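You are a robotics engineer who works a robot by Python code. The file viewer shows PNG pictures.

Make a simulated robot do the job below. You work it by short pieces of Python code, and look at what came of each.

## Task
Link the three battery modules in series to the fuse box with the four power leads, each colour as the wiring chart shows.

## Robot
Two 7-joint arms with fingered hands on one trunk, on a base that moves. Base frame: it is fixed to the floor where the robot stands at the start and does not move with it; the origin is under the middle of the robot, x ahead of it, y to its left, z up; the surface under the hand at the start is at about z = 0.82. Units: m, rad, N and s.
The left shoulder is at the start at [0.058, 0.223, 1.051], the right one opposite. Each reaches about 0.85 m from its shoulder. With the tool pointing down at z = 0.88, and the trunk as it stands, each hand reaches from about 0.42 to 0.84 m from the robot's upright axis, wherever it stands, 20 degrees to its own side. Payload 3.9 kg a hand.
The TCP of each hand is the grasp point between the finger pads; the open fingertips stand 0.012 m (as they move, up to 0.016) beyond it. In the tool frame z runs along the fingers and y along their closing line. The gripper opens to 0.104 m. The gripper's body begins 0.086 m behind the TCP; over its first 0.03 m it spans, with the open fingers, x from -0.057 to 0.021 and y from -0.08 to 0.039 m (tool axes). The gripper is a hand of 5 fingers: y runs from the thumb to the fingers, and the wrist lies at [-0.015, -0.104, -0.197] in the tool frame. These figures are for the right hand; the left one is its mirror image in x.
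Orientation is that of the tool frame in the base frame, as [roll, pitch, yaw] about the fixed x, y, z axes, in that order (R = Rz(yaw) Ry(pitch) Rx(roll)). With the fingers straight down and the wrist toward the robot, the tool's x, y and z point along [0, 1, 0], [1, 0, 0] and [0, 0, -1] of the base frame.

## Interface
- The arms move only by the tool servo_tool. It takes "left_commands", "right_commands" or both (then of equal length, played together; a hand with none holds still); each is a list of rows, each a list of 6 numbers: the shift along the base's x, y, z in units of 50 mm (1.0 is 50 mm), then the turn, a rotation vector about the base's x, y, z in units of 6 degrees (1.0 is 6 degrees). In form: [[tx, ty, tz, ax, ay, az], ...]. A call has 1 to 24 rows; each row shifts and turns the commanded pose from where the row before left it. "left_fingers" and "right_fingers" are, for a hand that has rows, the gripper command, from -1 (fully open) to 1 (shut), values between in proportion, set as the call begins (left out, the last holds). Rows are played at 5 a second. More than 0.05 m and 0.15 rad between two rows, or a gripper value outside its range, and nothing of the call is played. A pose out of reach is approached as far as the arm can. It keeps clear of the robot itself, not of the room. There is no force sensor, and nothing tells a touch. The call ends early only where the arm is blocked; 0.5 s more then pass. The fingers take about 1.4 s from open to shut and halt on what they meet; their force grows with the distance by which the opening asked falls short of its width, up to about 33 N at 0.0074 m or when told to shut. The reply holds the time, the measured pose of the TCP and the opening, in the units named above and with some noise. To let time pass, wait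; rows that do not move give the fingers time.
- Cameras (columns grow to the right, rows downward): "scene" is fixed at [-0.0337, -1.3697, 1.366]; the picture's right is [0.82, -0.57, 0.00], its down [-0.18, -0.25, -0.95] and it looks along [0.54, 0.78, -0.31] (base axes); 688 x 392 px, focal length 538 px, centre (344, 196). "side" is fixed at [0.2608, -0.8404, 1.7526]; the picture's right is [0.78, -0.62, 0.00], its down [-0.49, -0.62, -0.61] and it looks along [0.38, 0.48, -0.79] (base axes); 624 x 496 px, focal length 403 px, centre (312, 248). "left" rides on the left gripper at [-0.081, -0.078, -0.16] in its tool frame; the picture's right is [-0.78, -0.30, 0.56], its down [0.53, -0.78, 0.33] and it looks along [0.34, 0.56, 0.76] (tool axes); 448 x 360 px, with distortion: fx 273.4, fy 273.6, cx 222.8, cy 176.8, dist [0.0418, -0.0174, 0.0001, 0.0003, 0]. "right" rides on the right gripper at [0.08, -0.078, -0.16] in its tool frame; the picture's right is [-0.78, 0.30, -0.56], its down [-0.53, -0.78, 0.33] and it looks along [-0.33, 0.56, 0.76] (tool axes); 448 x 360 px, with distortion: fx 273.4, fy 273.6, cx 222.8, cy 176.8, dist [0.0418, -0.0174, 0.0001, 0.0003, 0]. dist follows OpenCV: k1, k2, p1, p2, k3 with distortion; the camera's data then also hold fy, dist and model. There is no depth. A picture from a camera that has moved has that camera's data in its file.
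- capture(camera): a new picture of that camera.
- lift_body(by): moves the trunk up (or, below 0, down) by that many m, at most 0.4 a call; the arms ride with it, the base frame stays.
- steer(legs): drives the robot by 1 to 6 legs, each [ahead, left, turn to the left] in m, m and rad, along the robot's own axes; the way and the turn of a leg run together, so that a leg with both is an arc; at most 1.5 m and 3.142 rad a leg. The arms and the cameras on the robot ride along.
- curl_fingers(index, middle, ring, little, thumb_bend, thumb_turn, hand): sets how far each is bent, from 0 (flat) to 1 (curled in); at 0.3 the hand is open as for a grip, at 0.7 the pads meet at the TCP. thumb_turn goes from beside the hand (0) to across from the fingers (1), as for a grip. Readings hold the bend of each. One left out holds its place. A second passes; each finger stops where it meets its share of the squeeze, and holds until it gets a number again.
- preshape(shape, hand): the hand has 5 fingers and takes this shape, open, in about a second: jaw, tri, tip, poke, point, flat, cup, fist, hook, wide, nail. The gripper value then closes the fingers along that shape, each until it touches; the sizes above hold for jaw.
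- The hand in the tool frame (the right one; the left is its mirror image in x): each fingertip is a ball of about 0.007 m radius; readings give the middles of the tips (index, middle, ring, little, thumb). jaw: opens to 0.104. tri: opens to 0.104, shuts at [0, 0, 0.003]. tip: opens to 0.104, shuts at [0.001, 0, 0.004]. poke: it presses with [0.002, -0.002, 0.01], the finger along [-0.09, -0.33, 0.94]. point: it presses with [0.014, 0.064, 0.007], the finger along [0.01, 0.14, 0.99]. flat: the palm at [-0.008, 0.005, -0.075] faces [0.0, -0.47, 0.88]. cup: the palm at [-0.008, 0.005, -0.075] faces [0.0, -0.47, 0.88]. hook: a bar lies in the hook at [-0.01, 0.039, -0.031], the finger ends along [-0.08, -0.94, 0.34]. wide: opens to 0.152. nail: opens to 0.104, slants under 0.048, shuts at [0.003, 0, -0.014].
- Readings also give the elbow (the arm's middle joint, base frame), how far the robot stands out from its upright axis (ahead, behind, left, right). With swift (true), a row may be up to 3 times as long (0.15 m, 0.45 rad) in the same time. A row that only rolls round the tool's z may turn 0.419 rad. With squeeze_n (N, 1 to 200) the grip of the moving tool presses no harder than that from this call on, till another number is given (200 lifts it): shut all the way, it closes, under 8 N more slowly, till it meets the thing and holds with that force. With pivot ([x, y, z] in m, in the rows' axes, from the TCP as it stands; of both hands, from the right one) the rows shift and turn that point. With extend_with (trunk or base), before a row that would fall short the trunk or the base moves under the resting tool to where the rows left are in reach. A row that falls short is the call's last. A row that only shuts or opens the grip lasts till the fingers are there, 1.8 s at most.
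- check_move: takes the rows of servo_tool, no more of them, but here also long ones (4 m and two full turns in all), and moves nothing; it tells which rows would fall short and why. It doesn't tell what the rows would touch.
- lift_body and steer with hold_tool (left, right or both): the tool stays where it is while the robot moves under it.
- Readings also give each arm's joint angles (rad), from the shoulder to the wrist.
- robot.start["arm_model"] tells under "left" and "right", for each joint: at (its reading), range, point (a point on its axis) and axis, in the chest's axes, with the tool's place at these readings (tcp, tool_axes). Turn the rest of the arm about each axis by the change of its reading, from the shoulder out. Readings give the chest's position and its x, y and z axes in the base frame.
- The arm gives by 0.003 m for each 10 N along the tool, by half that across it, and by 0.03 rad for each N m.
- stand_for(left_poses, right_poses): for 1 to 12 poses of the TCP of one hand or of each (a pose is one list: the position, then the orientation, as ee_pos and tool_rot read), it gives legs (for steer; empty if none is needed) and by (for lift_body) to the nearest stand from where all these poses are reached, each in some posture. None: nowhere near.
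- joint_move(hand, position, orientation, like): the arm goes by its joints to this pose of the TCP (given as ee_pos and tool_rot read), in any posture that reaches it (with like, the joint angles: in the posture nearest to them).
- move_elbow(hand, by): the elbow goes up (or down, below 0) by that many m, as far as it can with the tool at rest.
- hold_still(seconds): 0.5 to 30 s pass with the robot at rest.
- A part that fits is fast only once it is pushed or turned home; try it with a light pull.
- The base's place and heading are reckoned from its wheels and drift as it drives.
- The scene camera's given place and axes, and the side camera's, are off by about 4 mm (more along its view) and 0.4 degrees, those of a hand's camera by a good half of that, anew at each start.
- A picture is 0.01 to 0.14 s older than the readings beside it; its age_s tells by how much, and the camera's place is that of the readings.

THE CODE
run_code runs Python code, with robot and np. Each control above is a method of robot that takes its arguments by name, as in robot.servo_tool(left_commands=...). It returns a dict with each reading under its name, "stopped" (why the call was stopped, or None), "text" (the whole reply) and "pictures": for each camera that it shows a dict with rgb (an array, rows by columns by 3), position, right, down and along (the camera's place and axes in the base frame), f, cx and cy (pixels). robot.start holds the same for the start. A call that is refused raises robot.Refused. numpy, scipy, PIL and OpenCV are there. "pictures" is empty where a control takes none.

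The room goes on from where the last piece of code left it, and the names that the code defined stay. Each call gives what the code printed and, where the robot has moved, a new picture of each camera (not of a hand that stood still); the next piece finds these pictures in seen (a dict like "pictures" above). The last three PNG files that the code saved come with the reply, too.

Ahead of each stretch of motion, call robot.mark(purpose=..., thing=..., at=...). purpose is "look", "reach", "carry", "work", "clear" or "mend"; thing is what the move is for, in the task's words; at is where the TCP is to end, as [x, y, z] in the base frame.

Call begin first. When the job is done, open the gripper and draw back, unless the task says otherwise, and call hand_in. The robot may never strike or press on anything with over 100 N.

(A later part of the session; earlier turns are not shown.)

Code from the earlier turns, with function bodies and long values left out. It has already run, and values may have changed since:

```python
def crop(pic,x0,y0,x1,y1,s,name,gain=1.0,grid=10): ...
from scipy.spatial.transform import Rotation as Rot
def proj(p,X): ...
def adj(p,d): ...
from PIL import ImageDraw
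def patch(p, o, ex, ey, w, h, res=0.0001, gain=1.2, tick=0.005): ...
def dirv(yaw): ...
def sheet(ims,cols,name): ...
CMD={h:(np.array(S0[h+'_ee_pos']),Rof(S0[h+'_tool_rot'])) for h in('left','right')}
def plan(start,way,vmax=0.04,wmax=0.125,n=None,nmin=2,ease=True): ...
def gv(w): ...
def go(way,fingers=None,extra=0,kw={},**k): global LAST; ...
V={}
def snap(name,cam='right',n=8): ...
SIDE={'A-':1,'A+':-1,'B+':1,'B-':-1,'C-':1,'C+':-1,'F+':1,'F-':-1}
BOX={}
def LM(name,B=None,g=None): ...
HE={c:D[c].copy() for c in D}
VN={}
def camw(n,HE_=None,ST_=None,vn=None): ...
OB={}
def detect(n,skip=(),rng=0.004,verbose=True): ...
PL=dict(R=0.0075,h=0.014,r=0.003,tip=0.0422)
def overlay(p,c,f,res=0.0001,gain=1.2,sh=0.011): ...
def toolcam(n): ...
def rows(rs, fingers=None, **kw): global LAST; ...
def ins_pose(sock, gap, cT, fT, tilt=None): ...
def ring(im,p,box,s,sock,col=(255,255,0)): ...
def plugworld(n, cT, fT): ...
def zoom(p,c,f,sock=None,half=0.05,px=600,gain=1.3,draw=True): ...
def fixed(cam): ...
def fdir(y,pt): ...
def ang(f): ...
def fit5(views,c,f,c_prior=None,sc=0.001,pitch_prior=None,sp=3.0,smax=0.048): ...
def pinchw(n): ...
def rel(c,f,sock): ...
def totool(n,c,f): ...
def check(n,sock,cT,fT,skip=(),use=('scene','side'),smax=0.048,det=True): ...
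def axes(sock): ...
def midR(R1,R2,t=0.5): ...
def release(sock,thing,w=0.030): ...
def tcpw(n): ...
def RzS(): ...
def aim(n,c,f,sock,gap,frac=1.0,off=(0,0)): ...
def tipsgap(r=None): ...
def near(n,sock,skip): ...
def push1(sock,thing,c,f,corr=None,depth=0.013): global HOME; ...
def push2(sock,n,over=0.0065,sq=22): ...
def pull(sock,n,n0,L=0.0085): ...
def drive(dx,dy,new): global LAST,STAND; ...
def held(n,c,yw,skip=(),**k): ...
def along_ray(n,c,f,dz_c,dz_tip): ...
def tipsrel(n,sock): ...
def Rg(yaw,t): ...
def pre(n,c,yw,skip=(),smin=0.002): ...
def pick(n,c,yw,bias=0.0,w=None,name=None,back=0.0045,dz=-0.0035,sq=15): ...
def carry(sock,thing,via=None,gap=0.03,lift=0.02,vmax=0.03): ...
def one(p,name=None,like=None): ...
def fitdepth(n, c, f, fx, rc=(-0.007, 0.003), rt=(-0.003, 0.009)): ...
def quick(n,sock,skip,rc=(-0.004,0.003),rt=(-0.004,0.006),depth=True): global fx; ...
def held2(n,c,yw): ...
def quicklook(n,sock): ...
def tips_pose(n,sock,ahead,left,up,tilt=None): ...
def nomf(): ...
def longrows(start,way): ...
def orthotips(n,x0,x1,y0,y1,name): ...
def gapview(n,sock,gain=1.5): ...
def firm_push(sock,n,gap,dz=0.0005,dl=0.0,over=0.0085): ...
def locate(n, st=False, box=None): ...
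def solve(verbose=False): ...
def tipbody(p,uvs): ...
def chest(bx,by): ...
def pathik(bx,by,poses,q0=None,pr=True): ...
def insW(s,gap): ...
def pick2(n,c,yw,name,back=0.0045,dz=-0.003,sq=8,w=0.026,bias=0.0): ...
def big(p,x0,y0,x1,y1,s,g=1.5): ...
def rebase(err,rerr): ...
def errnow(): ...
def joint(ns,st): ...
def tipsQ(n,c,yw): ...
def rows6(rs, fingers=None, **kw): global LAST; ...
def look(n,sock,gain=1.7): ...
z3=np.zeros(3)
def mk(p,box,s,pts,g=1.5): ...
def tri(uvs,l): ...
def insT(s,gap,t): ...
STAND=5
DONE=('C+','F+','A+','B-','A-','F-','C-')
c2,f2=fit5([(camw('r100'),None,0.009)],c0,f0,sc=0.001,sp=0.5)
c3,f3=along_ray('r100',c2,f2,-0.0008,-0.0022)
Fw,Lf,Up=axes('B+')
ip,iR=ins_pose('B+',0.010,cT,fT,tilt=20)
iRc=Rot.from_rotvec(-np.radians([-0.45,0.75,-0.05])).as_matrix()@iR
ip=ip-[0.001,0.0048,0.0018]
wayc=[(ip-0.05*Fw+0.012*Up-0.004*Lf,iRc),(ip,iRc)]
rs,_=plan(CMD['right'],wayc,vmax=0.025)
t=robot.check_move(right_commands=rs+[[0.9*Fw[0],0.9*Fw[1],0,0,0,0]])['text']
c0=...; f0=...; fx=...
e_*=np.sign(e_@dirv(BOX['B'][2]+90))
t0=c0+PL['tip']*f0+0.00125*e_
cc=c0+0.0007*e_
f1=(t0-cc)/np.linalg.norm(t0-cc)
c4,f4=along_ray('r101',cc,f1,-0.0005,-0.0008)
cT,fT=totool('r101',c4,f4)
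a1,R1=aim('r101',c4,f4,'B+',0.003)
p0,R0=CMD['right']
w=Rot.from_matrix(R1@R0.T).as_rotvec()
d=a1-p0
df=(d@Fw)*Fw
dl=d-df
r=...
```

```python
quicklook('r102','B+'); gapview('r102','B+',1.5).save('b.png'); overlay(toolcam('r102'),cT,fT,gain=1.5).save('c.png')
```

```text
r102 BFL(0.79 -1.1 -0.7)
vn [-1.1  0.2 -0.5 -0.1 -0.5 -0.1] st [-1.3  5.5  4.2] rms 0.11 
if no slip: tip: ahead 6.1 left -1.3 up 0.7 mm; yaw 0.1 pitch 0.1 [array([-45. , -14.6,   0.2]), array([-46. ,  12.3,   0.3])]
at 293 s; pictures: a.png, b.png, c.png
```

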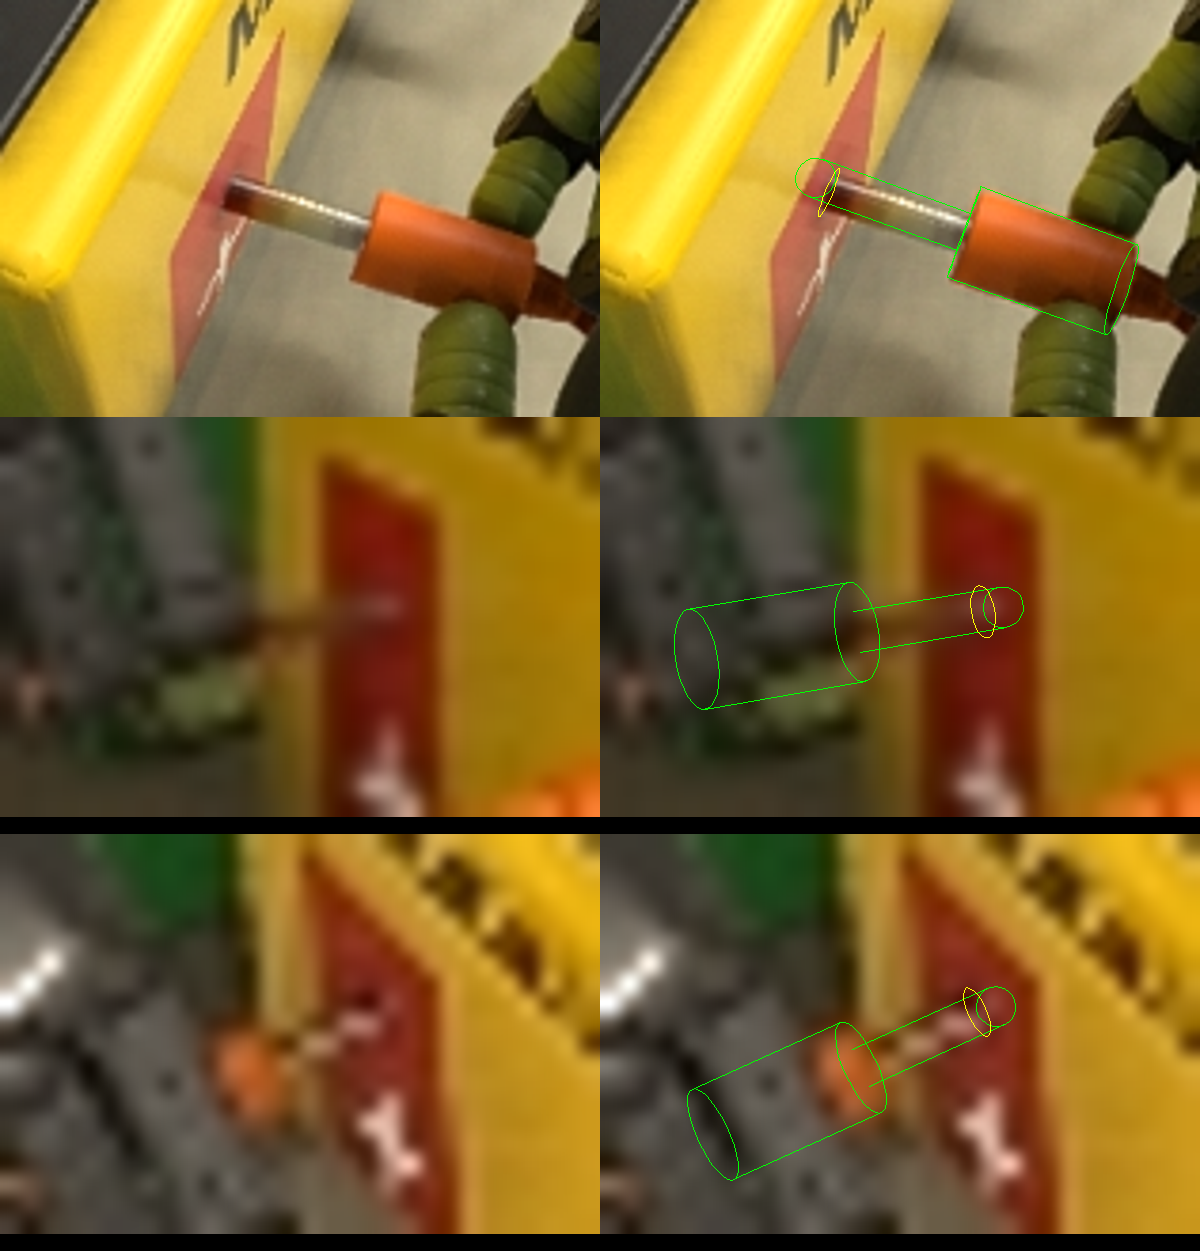

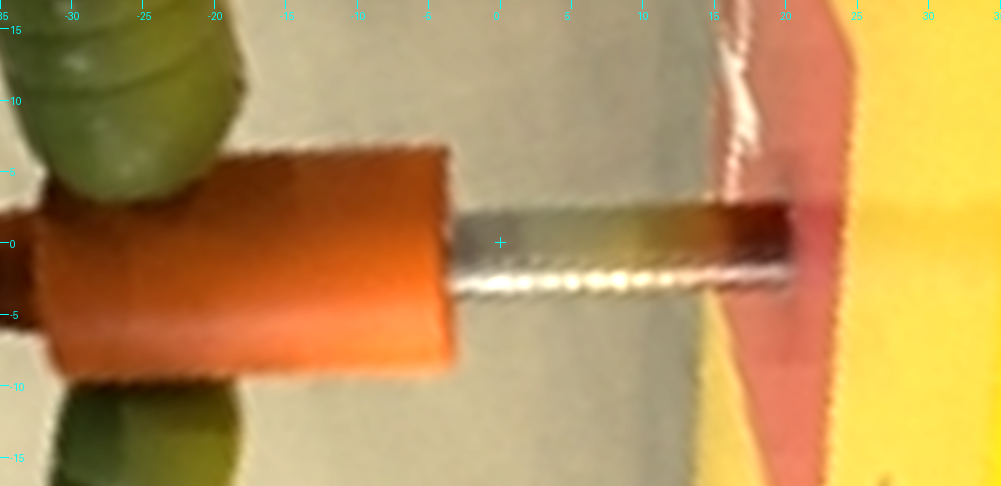

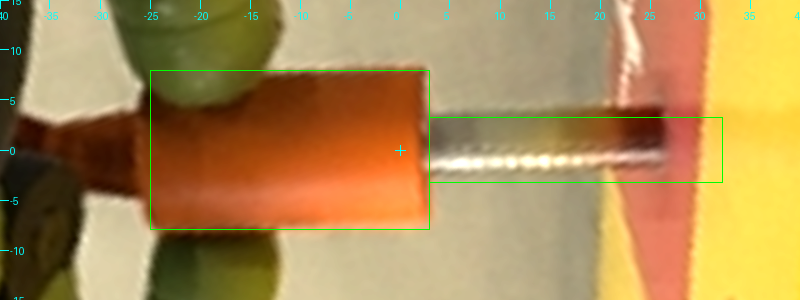

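```python
r=rows([0.001*Fw+0.0009*Lf-0.0003*Up,0.0015*Fw+0.0008*Lf-0.0003*Up,0.0012*Fw,0.001*Fw+0.0003*Lf,0.002*Fw+0.0004*Lf,0.0025*Fw+0.0004*Lf,0.0025*Fw+0.0002*Lf,0.002*Fw],fingers=1.0,squeeze_n=18); print(tipsgap(),r['right_fingertips'][0],r['right_fingertips'][4])
look('r103','B+',1.4)
```

```text
t 294.5 stopped None right [0.7729 0.0427 0.8537] err [-1.4  4.7  2.8] rot err [-0.23  0.95 -0.43] w 0.0104
  q [1.936, 0.436, -2.005, 1.295, 1.194, -1.63, 2.649] elbow [0.4729, -0.0396, 1.1063] base [0.1143, 0.3035, 0.006] chest [0.1335, 0.3042, 1.0618]
0.024597967395701623 [0.004, 0.0109, -0.0148] [0.0025, -0.0136, -0.0164]
r103 BFL(0.80 -0.2 -1.4)
vn [-0.7  0.9 -0.2 -0.4 -0.3 -0.2] st [-1.3  5.5  4.2] rms 0.13 
[array([-33.2, -10.7,  -0.3]), array([-34.5,  13.8,   0.8])]
at 295 s; pictures: scene, right, side, a.png
```

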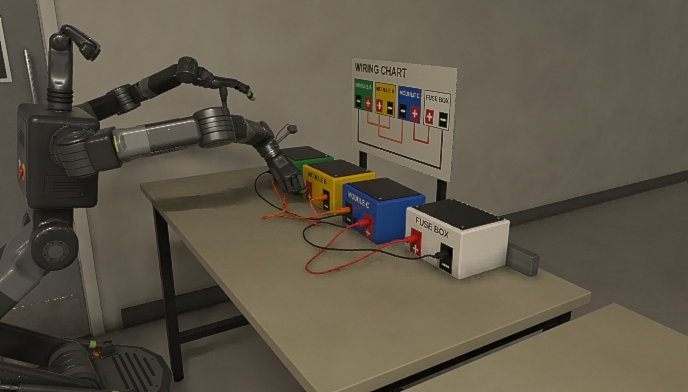

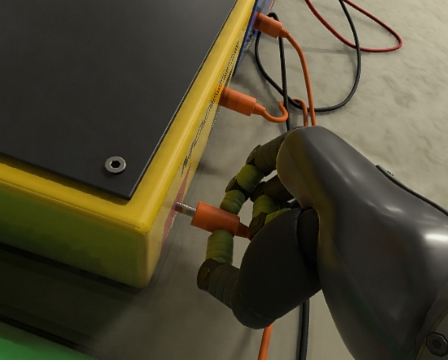

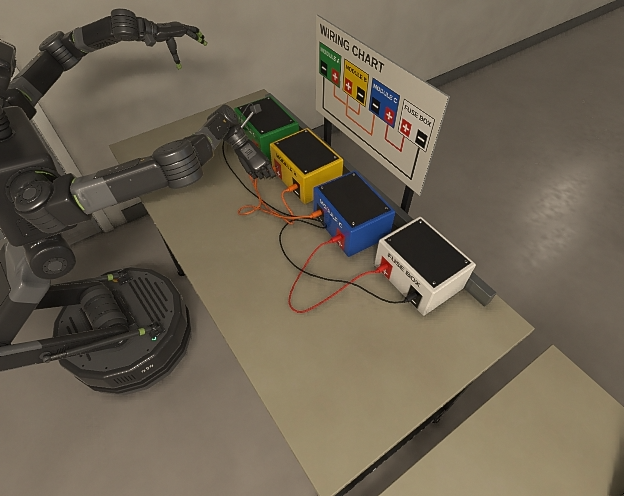

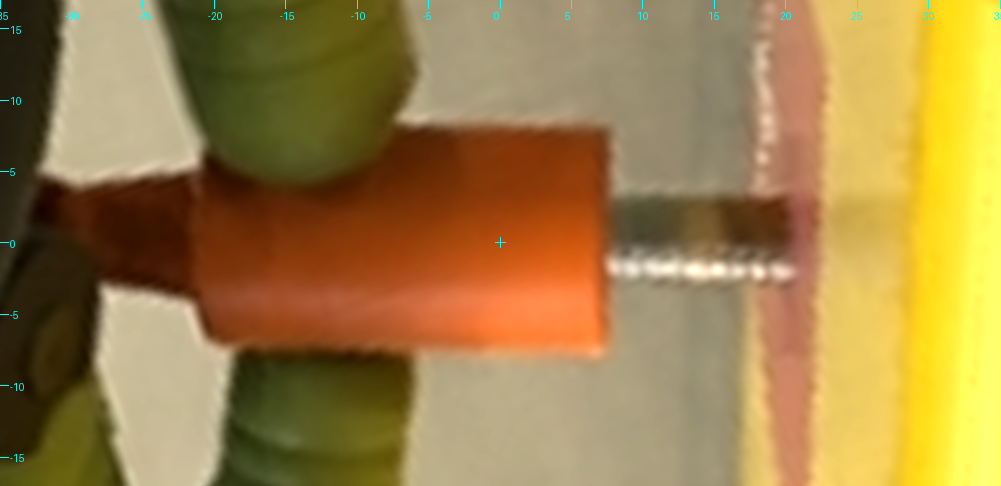

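```python
r=rows([0.002*Fw,0.003*Fw,0.003*Fw,0.003*Fw,0.0025*Fw,0.0018*Fw,0.0012*Fw]); print(tipsgap(),r['right_fingertips'][0],r['right_fingertips'][4])
look('r104','B+',1.4)
```

```text
t 296.2 stopped None right [0.7851 0.0406 0.8535] err [-5.6  3.6  2.6] rot err [-0.33  1.02 -0.42] w 0.0105
  q [1.918, 0.405, -1.997, 1.21, 1.19, -1.611, 2.601] elbow [0.4778, -0.032, 1.1031] base [0.1143, 0.3035, 0.006] chest [0.1335, 0.3035, 1.062]
0.023890793205751878 [0.004, 0.0109, -0.0148] [0.0023, -0.0129, -0.016]
r104 BFL(0.79 -2.2 -2.1)
vn [-2.7  0.9 -0.3 -0.3 -0.6 -0.1] st [-1.3  5.5  4.2] rms 0.19 
[array([-19.3, -11.1,  -0.2]), array([-20.5,  12.8,   0.3])]
at 296 s; pictures: scene, right, side, a.png
```

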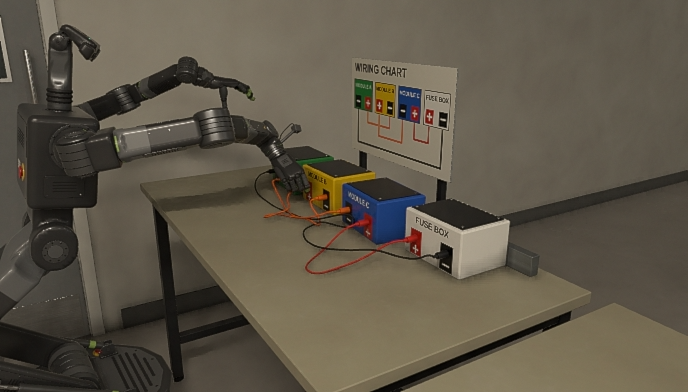

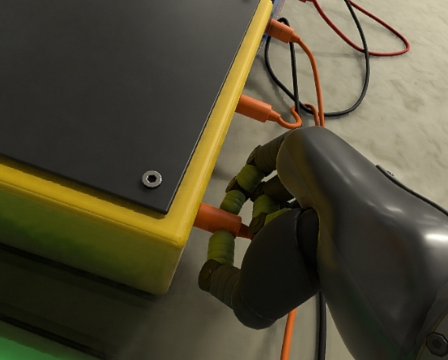

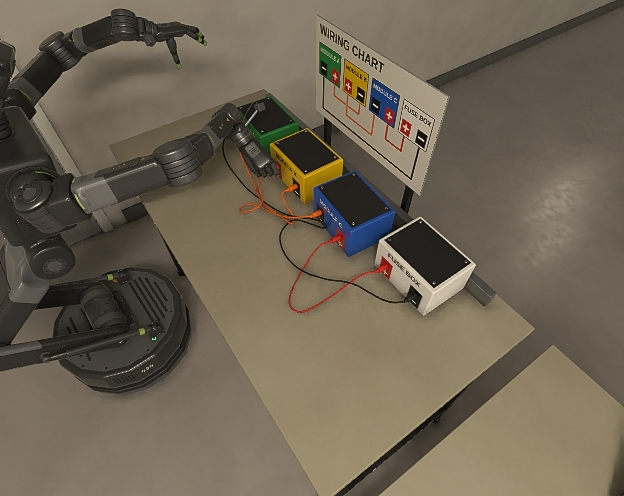

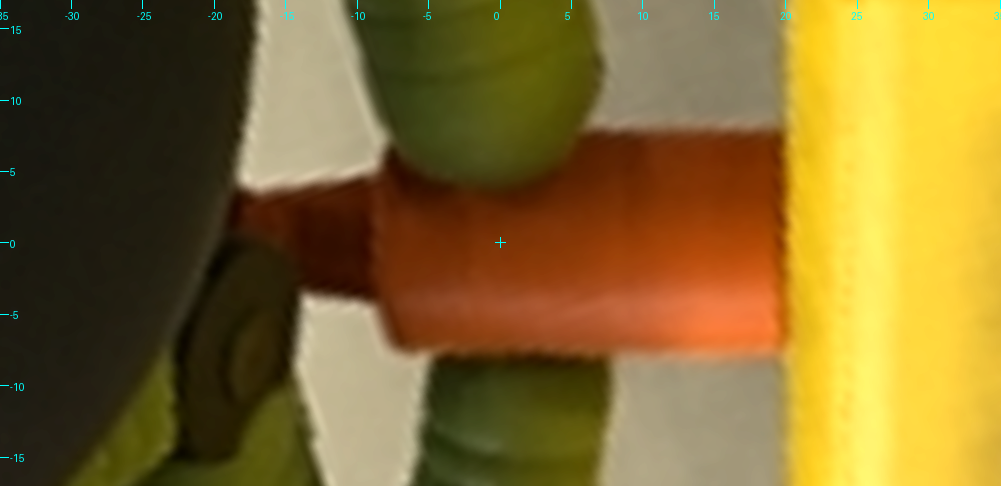

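```python
robot.mark(purpose='work',thing='second orange lead plug in B+ (light pull)',at=list(map(float,CMD['right'][0]-0.0095*Fw)))
pull('B+','r105','r104',0.0095); detect('r105',skip=tuple(SIDE))
if OB['r105']: locate('r105')
sheet([gapview('r104','B+',1.4),gapview('r105','B+',1.4)],1,'a.png'); print(tipsrel('r105','B+'))
```

```text
t 297.0 stopped None right [0.7832 0.0422 0.854 ] err [1.9 4.7 3.1] rot err [-0.3   0.78 -0.22] w 0.0102
  q [1.925, 0.424, -1.993, 1.251, 1.183, -1.62, 2.621] elbow [0.4792, -0.0348, 1.1043] base [0.1146, 0.3034, 0.008] chest [0.1361, 0.304, 1.0615]
[0.0035, 0.0122, -0.014] [0.0045, -0.0144, -0.0144]
r105 BFL(0.78 0.1 -1.6)
vn [-0.5  1.3 -0.1 -0.4 -0.2 -0.1] st [-1.3  5.5  4.2] rms 0.14 
[array([-22.6, -11.8,  -0.6]), array([-21.1,  14.7,   0.2])]
at 297 s; pictures: scene, right, side, a.png
```

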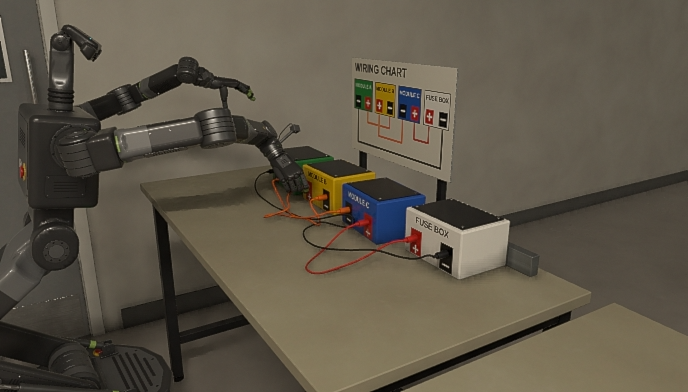

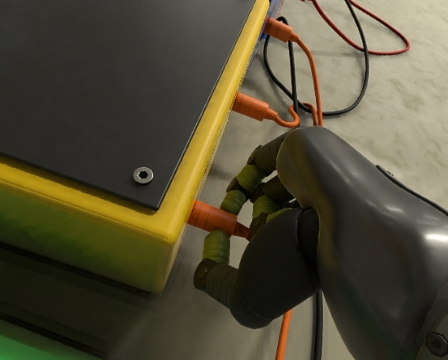

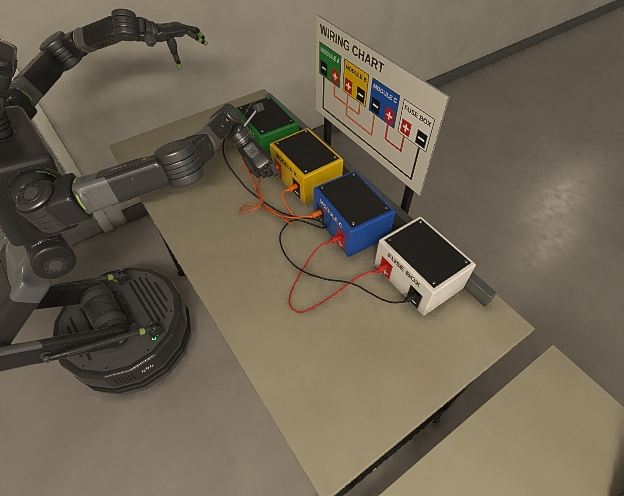

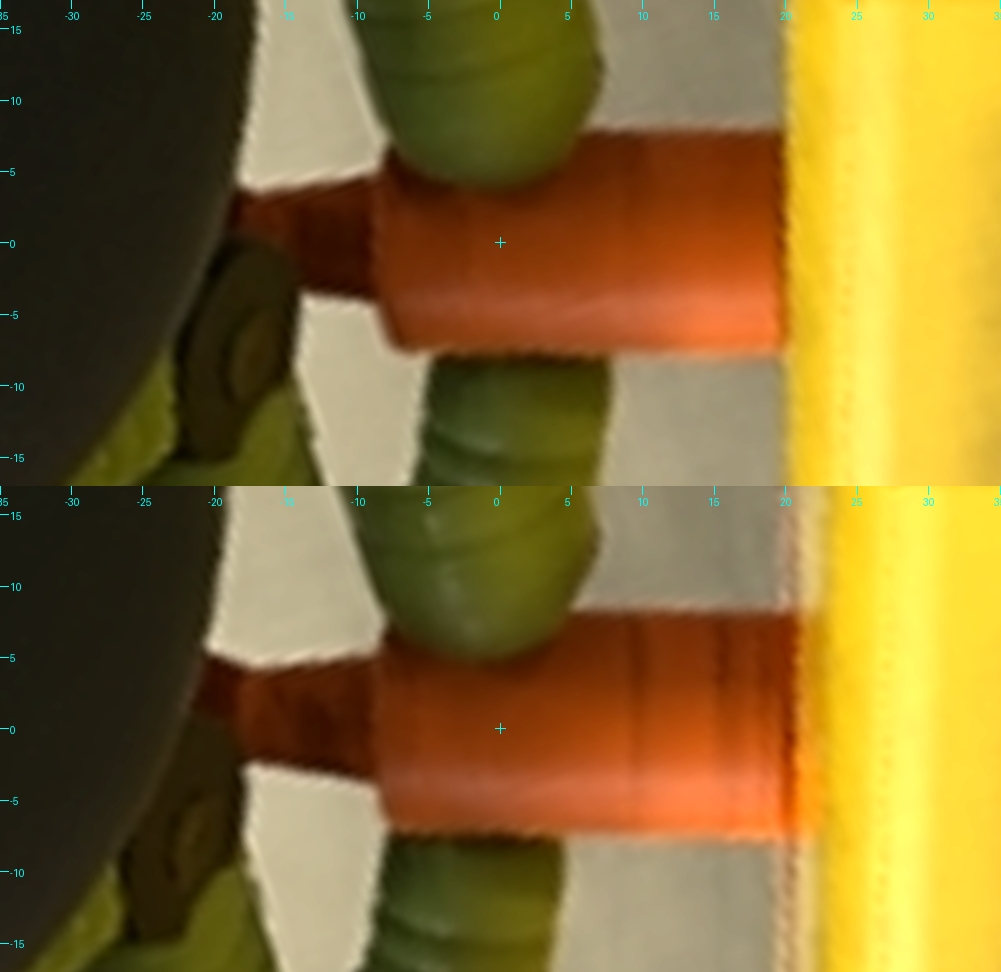

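```python
p0,R0=CMD['right']; end=np.array([0.61,0.13,1.0])
robot.mark(purpose='clear',thing='second orange lead plug in B+',at=list(map(float,end)))
r=rows([z3,z3,-0.002*Fw+0.006*Up,-0.007*Fw+0.014*Up],fingers=gv(0.030),squeeze_n=12)
p1=CMD['right'][0]
wayr=[(p1-0.03*Fw+0.04*Up,R0),(np.array([0.68,0.08,0.97]),Rg(35,22)),(end,Rg(75,24))]
rs,_=plan(CMD['right'],wayr,vmax=0.04); t=robot.check_move(right_commands=rs)['text']; print(len(rs),t[:120])
if t.startswith('every'): r=go(wayr,vmax=0.04,fingers=-1.0)
p=snap('r106',n=8); p['stand']=STAND; VN['r106']=np.zeros(6); detect('r106',skip=tuple(SIDE),rng=0.006)
big(V['r106'],0,0,448,360,3,1.4).save('a.png')
```

```text
t 299.3 stopped None right [0.771  0.0433 0.8729] err [-1.3  5.2  2. ] rot err [-0.18  0.94 -0.24] w 0.0302
  q [1.979, 0.445, -2.007, 1.314, 1.218, -1.649, 2.635] elbow [0.4696, -0.0412, 1.1201] base [0.1144, 0.3035, 0.006] chest [0.1358, 0.3042, 1.0613]
14 every row is in reach
right fingertips at the last pose, as now bent (base frame): [[0.63, 0.126, 1.016], [0.599, 0.111,
t 302.4 stopped None right [0.6101 0.1346 1.0032] err [0.1 4.6 3.2] rot err [-1.19 -0.26 -0.18] w 0.0921
  q [2.327, 1.025, -1.806, 2.161, 1.347, -1.189, 1.623] elbow [0.3331, -0.1873, 1.1559] base [0.1143, 0.3035, 0.006] chest [0.1345, 0.3046, 1.0584]
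r106 AFL(0.91 -2.7 -1.6) AFR(0.76 -2.9 -0.6) ABR(0.79 -2.3 -0.6) BFL(0.83 -2.2 -0.7) BFR(0.83 -2.0 -0.2) CFL(0.85 -1.6 -0.6) CBL(0.66 -1.8 -0.4)
at 305 s; pictures: scene, right, side, a.png
```

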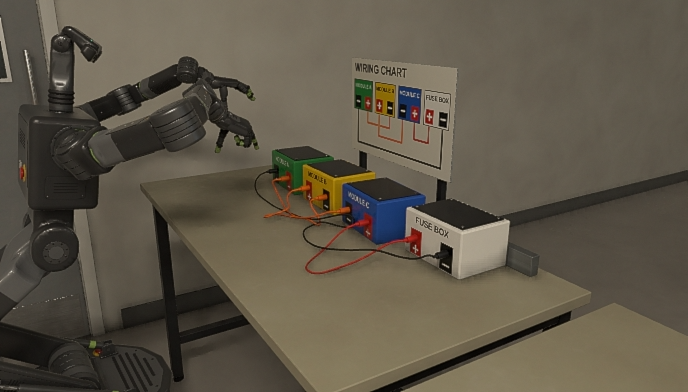

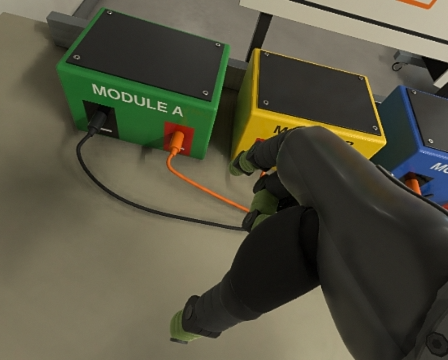

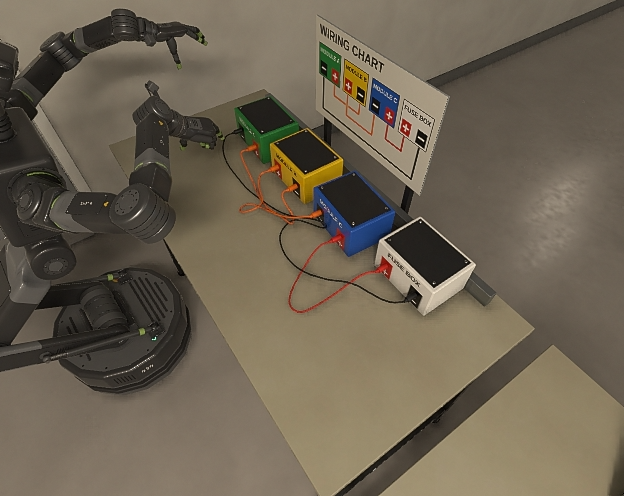

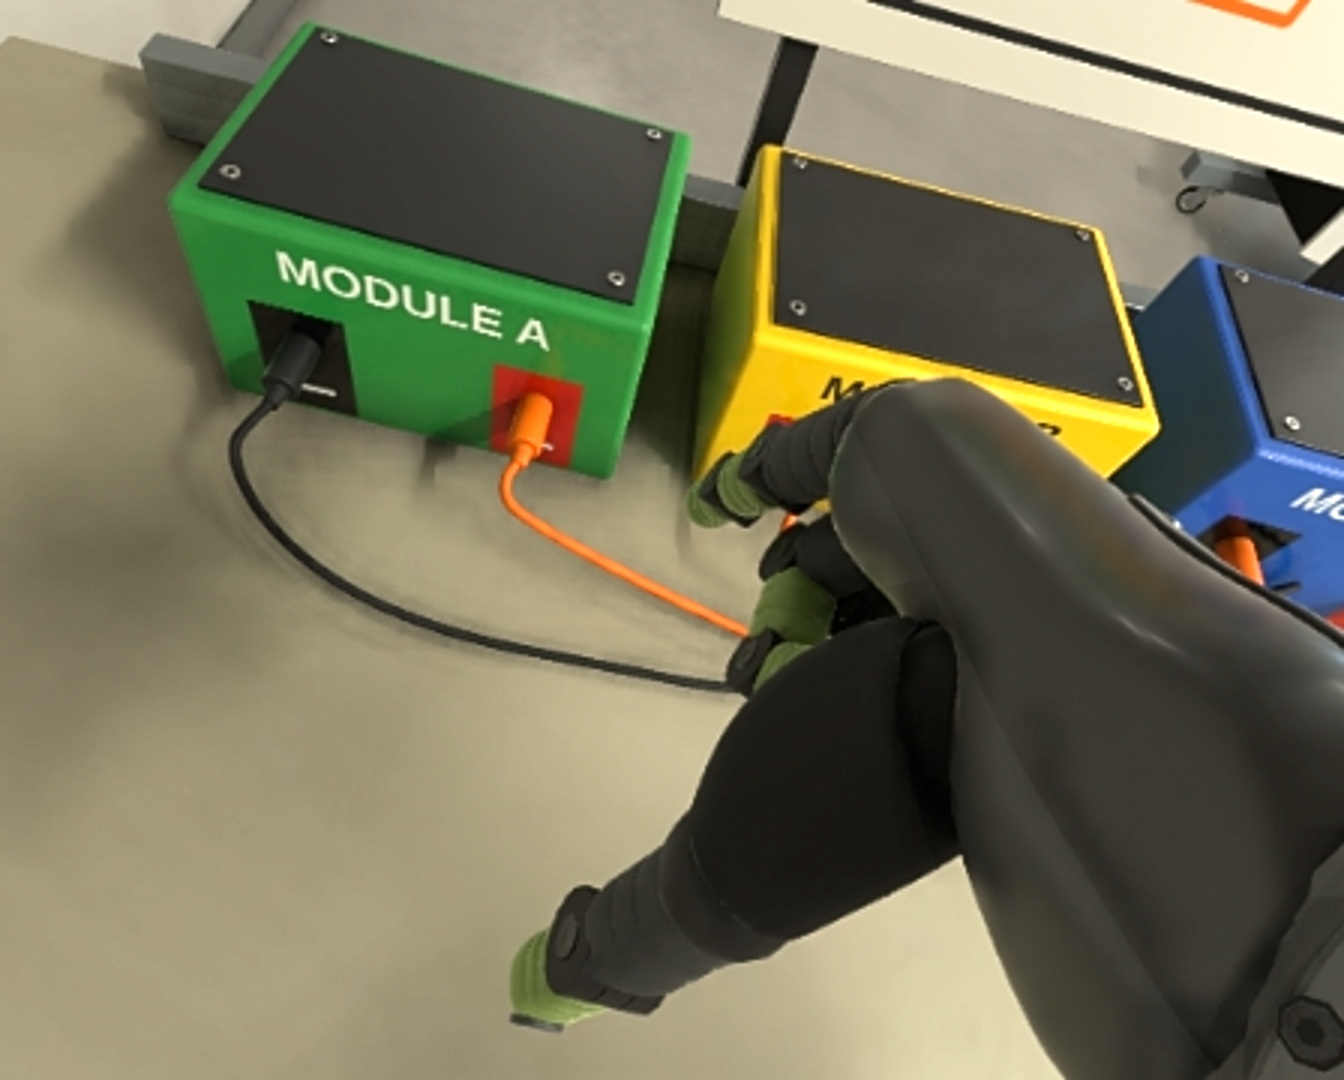

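```python
locate('r106',st=True)
fs=fixed('scene'); fi=fixed('side')
def seat(q,s,px=330):
    F=dirv(BOX[s[0]][2]); c=LM(s)-PL['h']*F; m=LM(s)-0.014*F; uv=proj(q,m)[0]; hw=max(12,int(0.036*q['f']/((m-q['position'])@q['along'])))
    box=np.array([int(uv[0])-hw,int(uv[1])-hw,int(uv[0])+hw,int(uv[1])+hw]); sc=px/(2*hw)
    im=crop(q,*box,sc,None,1.5,0); d=ImageDraw.Draw(im); L=dirv(BOX[s[0]][2]+90)
    for a in(-PL['h'],PL['h']):
        P=np.array([c+a*F+PL['R']*(np.cos(t)*L+np.sin(t)*np.array([0,0,1])) for t in np.linspace(0,2*np.pi,30)])
        d.line([tuple(x) for x in (proj(q,P)-box[:2])*sc],fill=(0,255,255))
    d.text((4,4),s,fill=(255,255,255)); return im
S8=['A-','A+','B+','B-','C-','C+','F+','F-']
sheet([seat(q,s) for q in(fs,fi) for s in S8],4,'a.png')
sheet([seat(camw('r106'),s,440) for s in('A-','A+','C-')]+[seat(camw(n),s,440) for n,s in(('r105','B-'),('r105','C-'),('r97','C+'))],3,'b.png')
sheet([big(fs,345,55,465,180,6,1.3),big(fi,220,85,480,330,3,1.3)],2,'c.png')
```

```text
vn [ 0.1 -0.3 -0.4  0.3 -0.7  0.5] st [-2.6  4.9  5.3] rms 0.5
at 312 s; pictures: a.png, b.png, c.png
```

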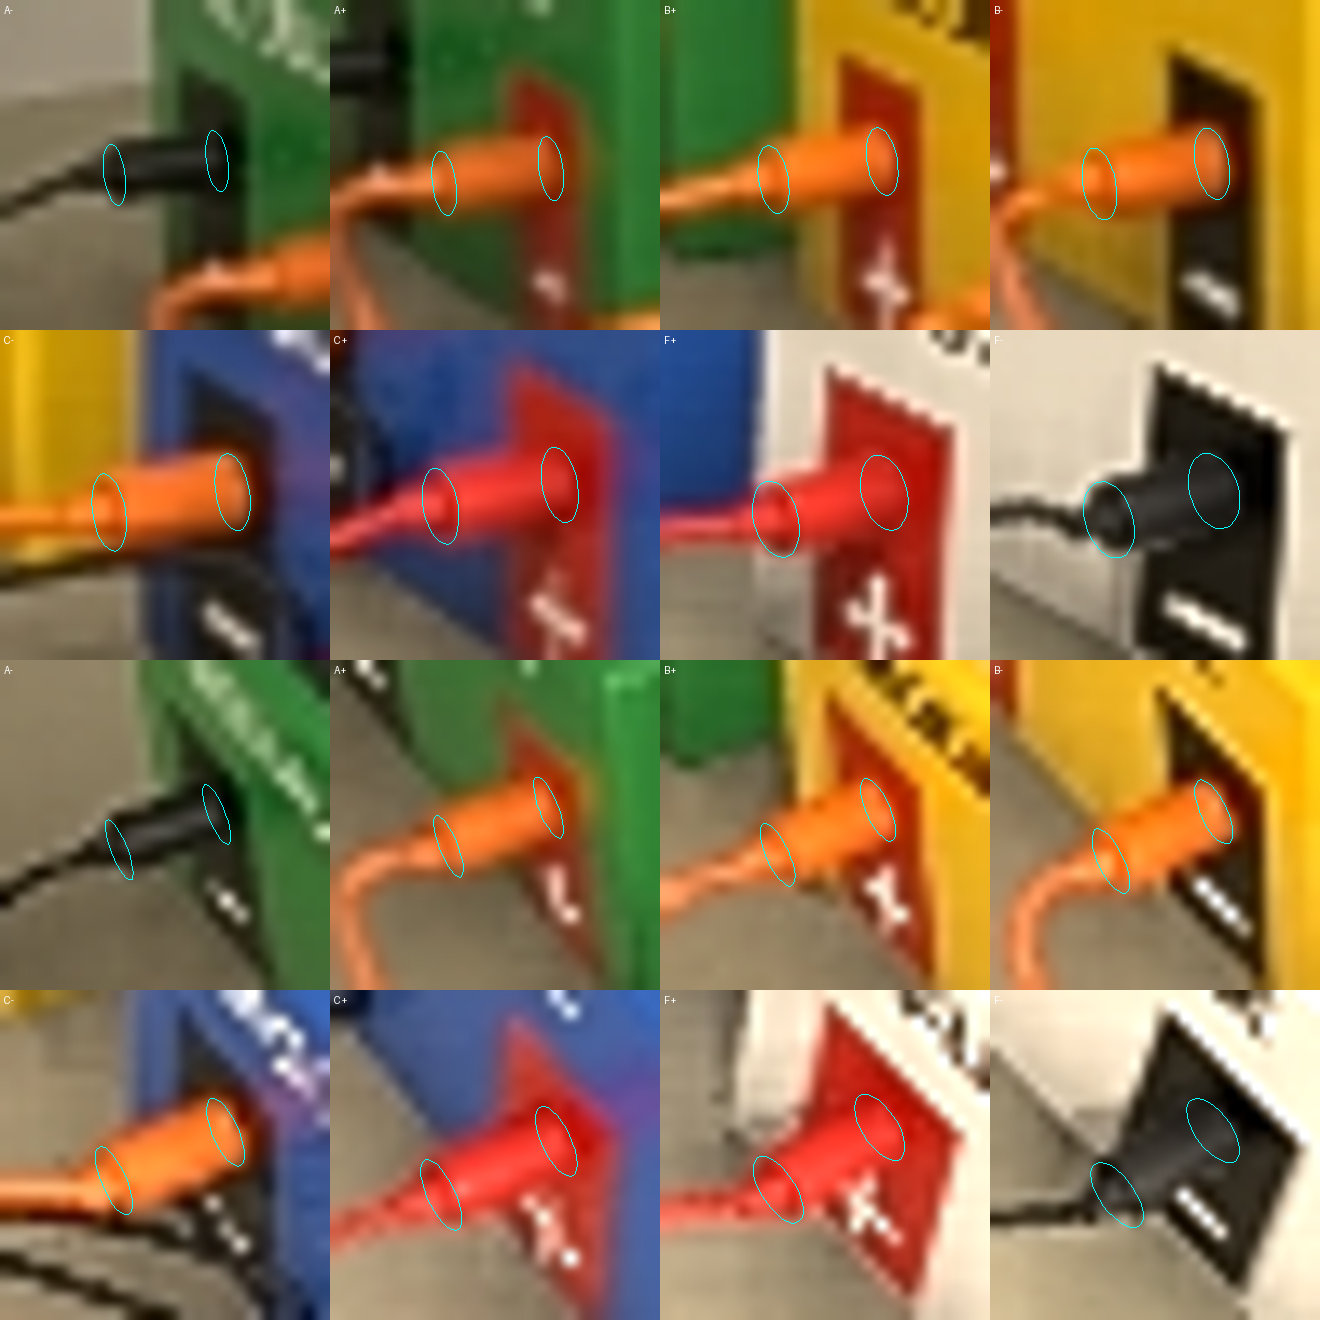

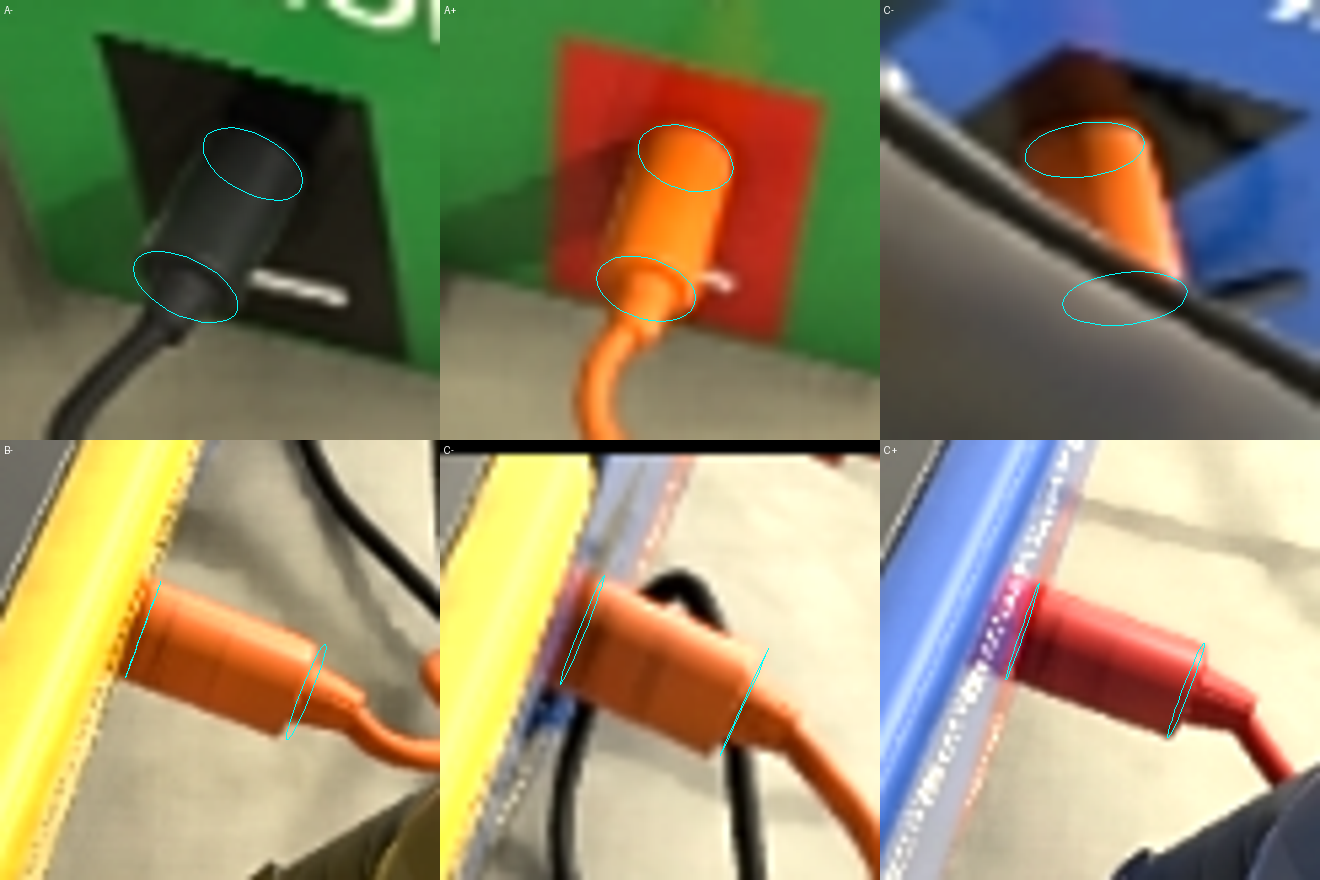

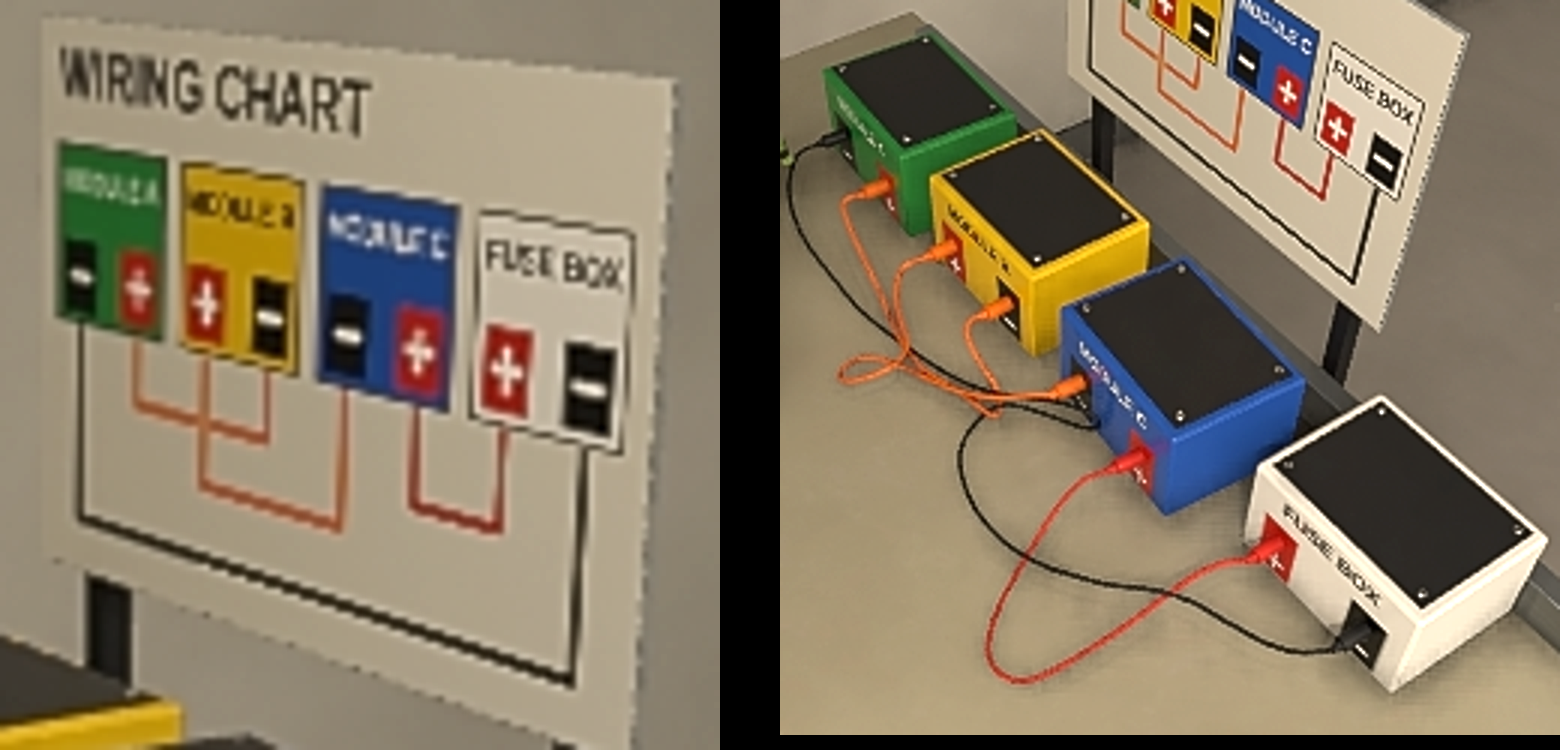

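Request:
hand_in()

```text
Handed in.
```

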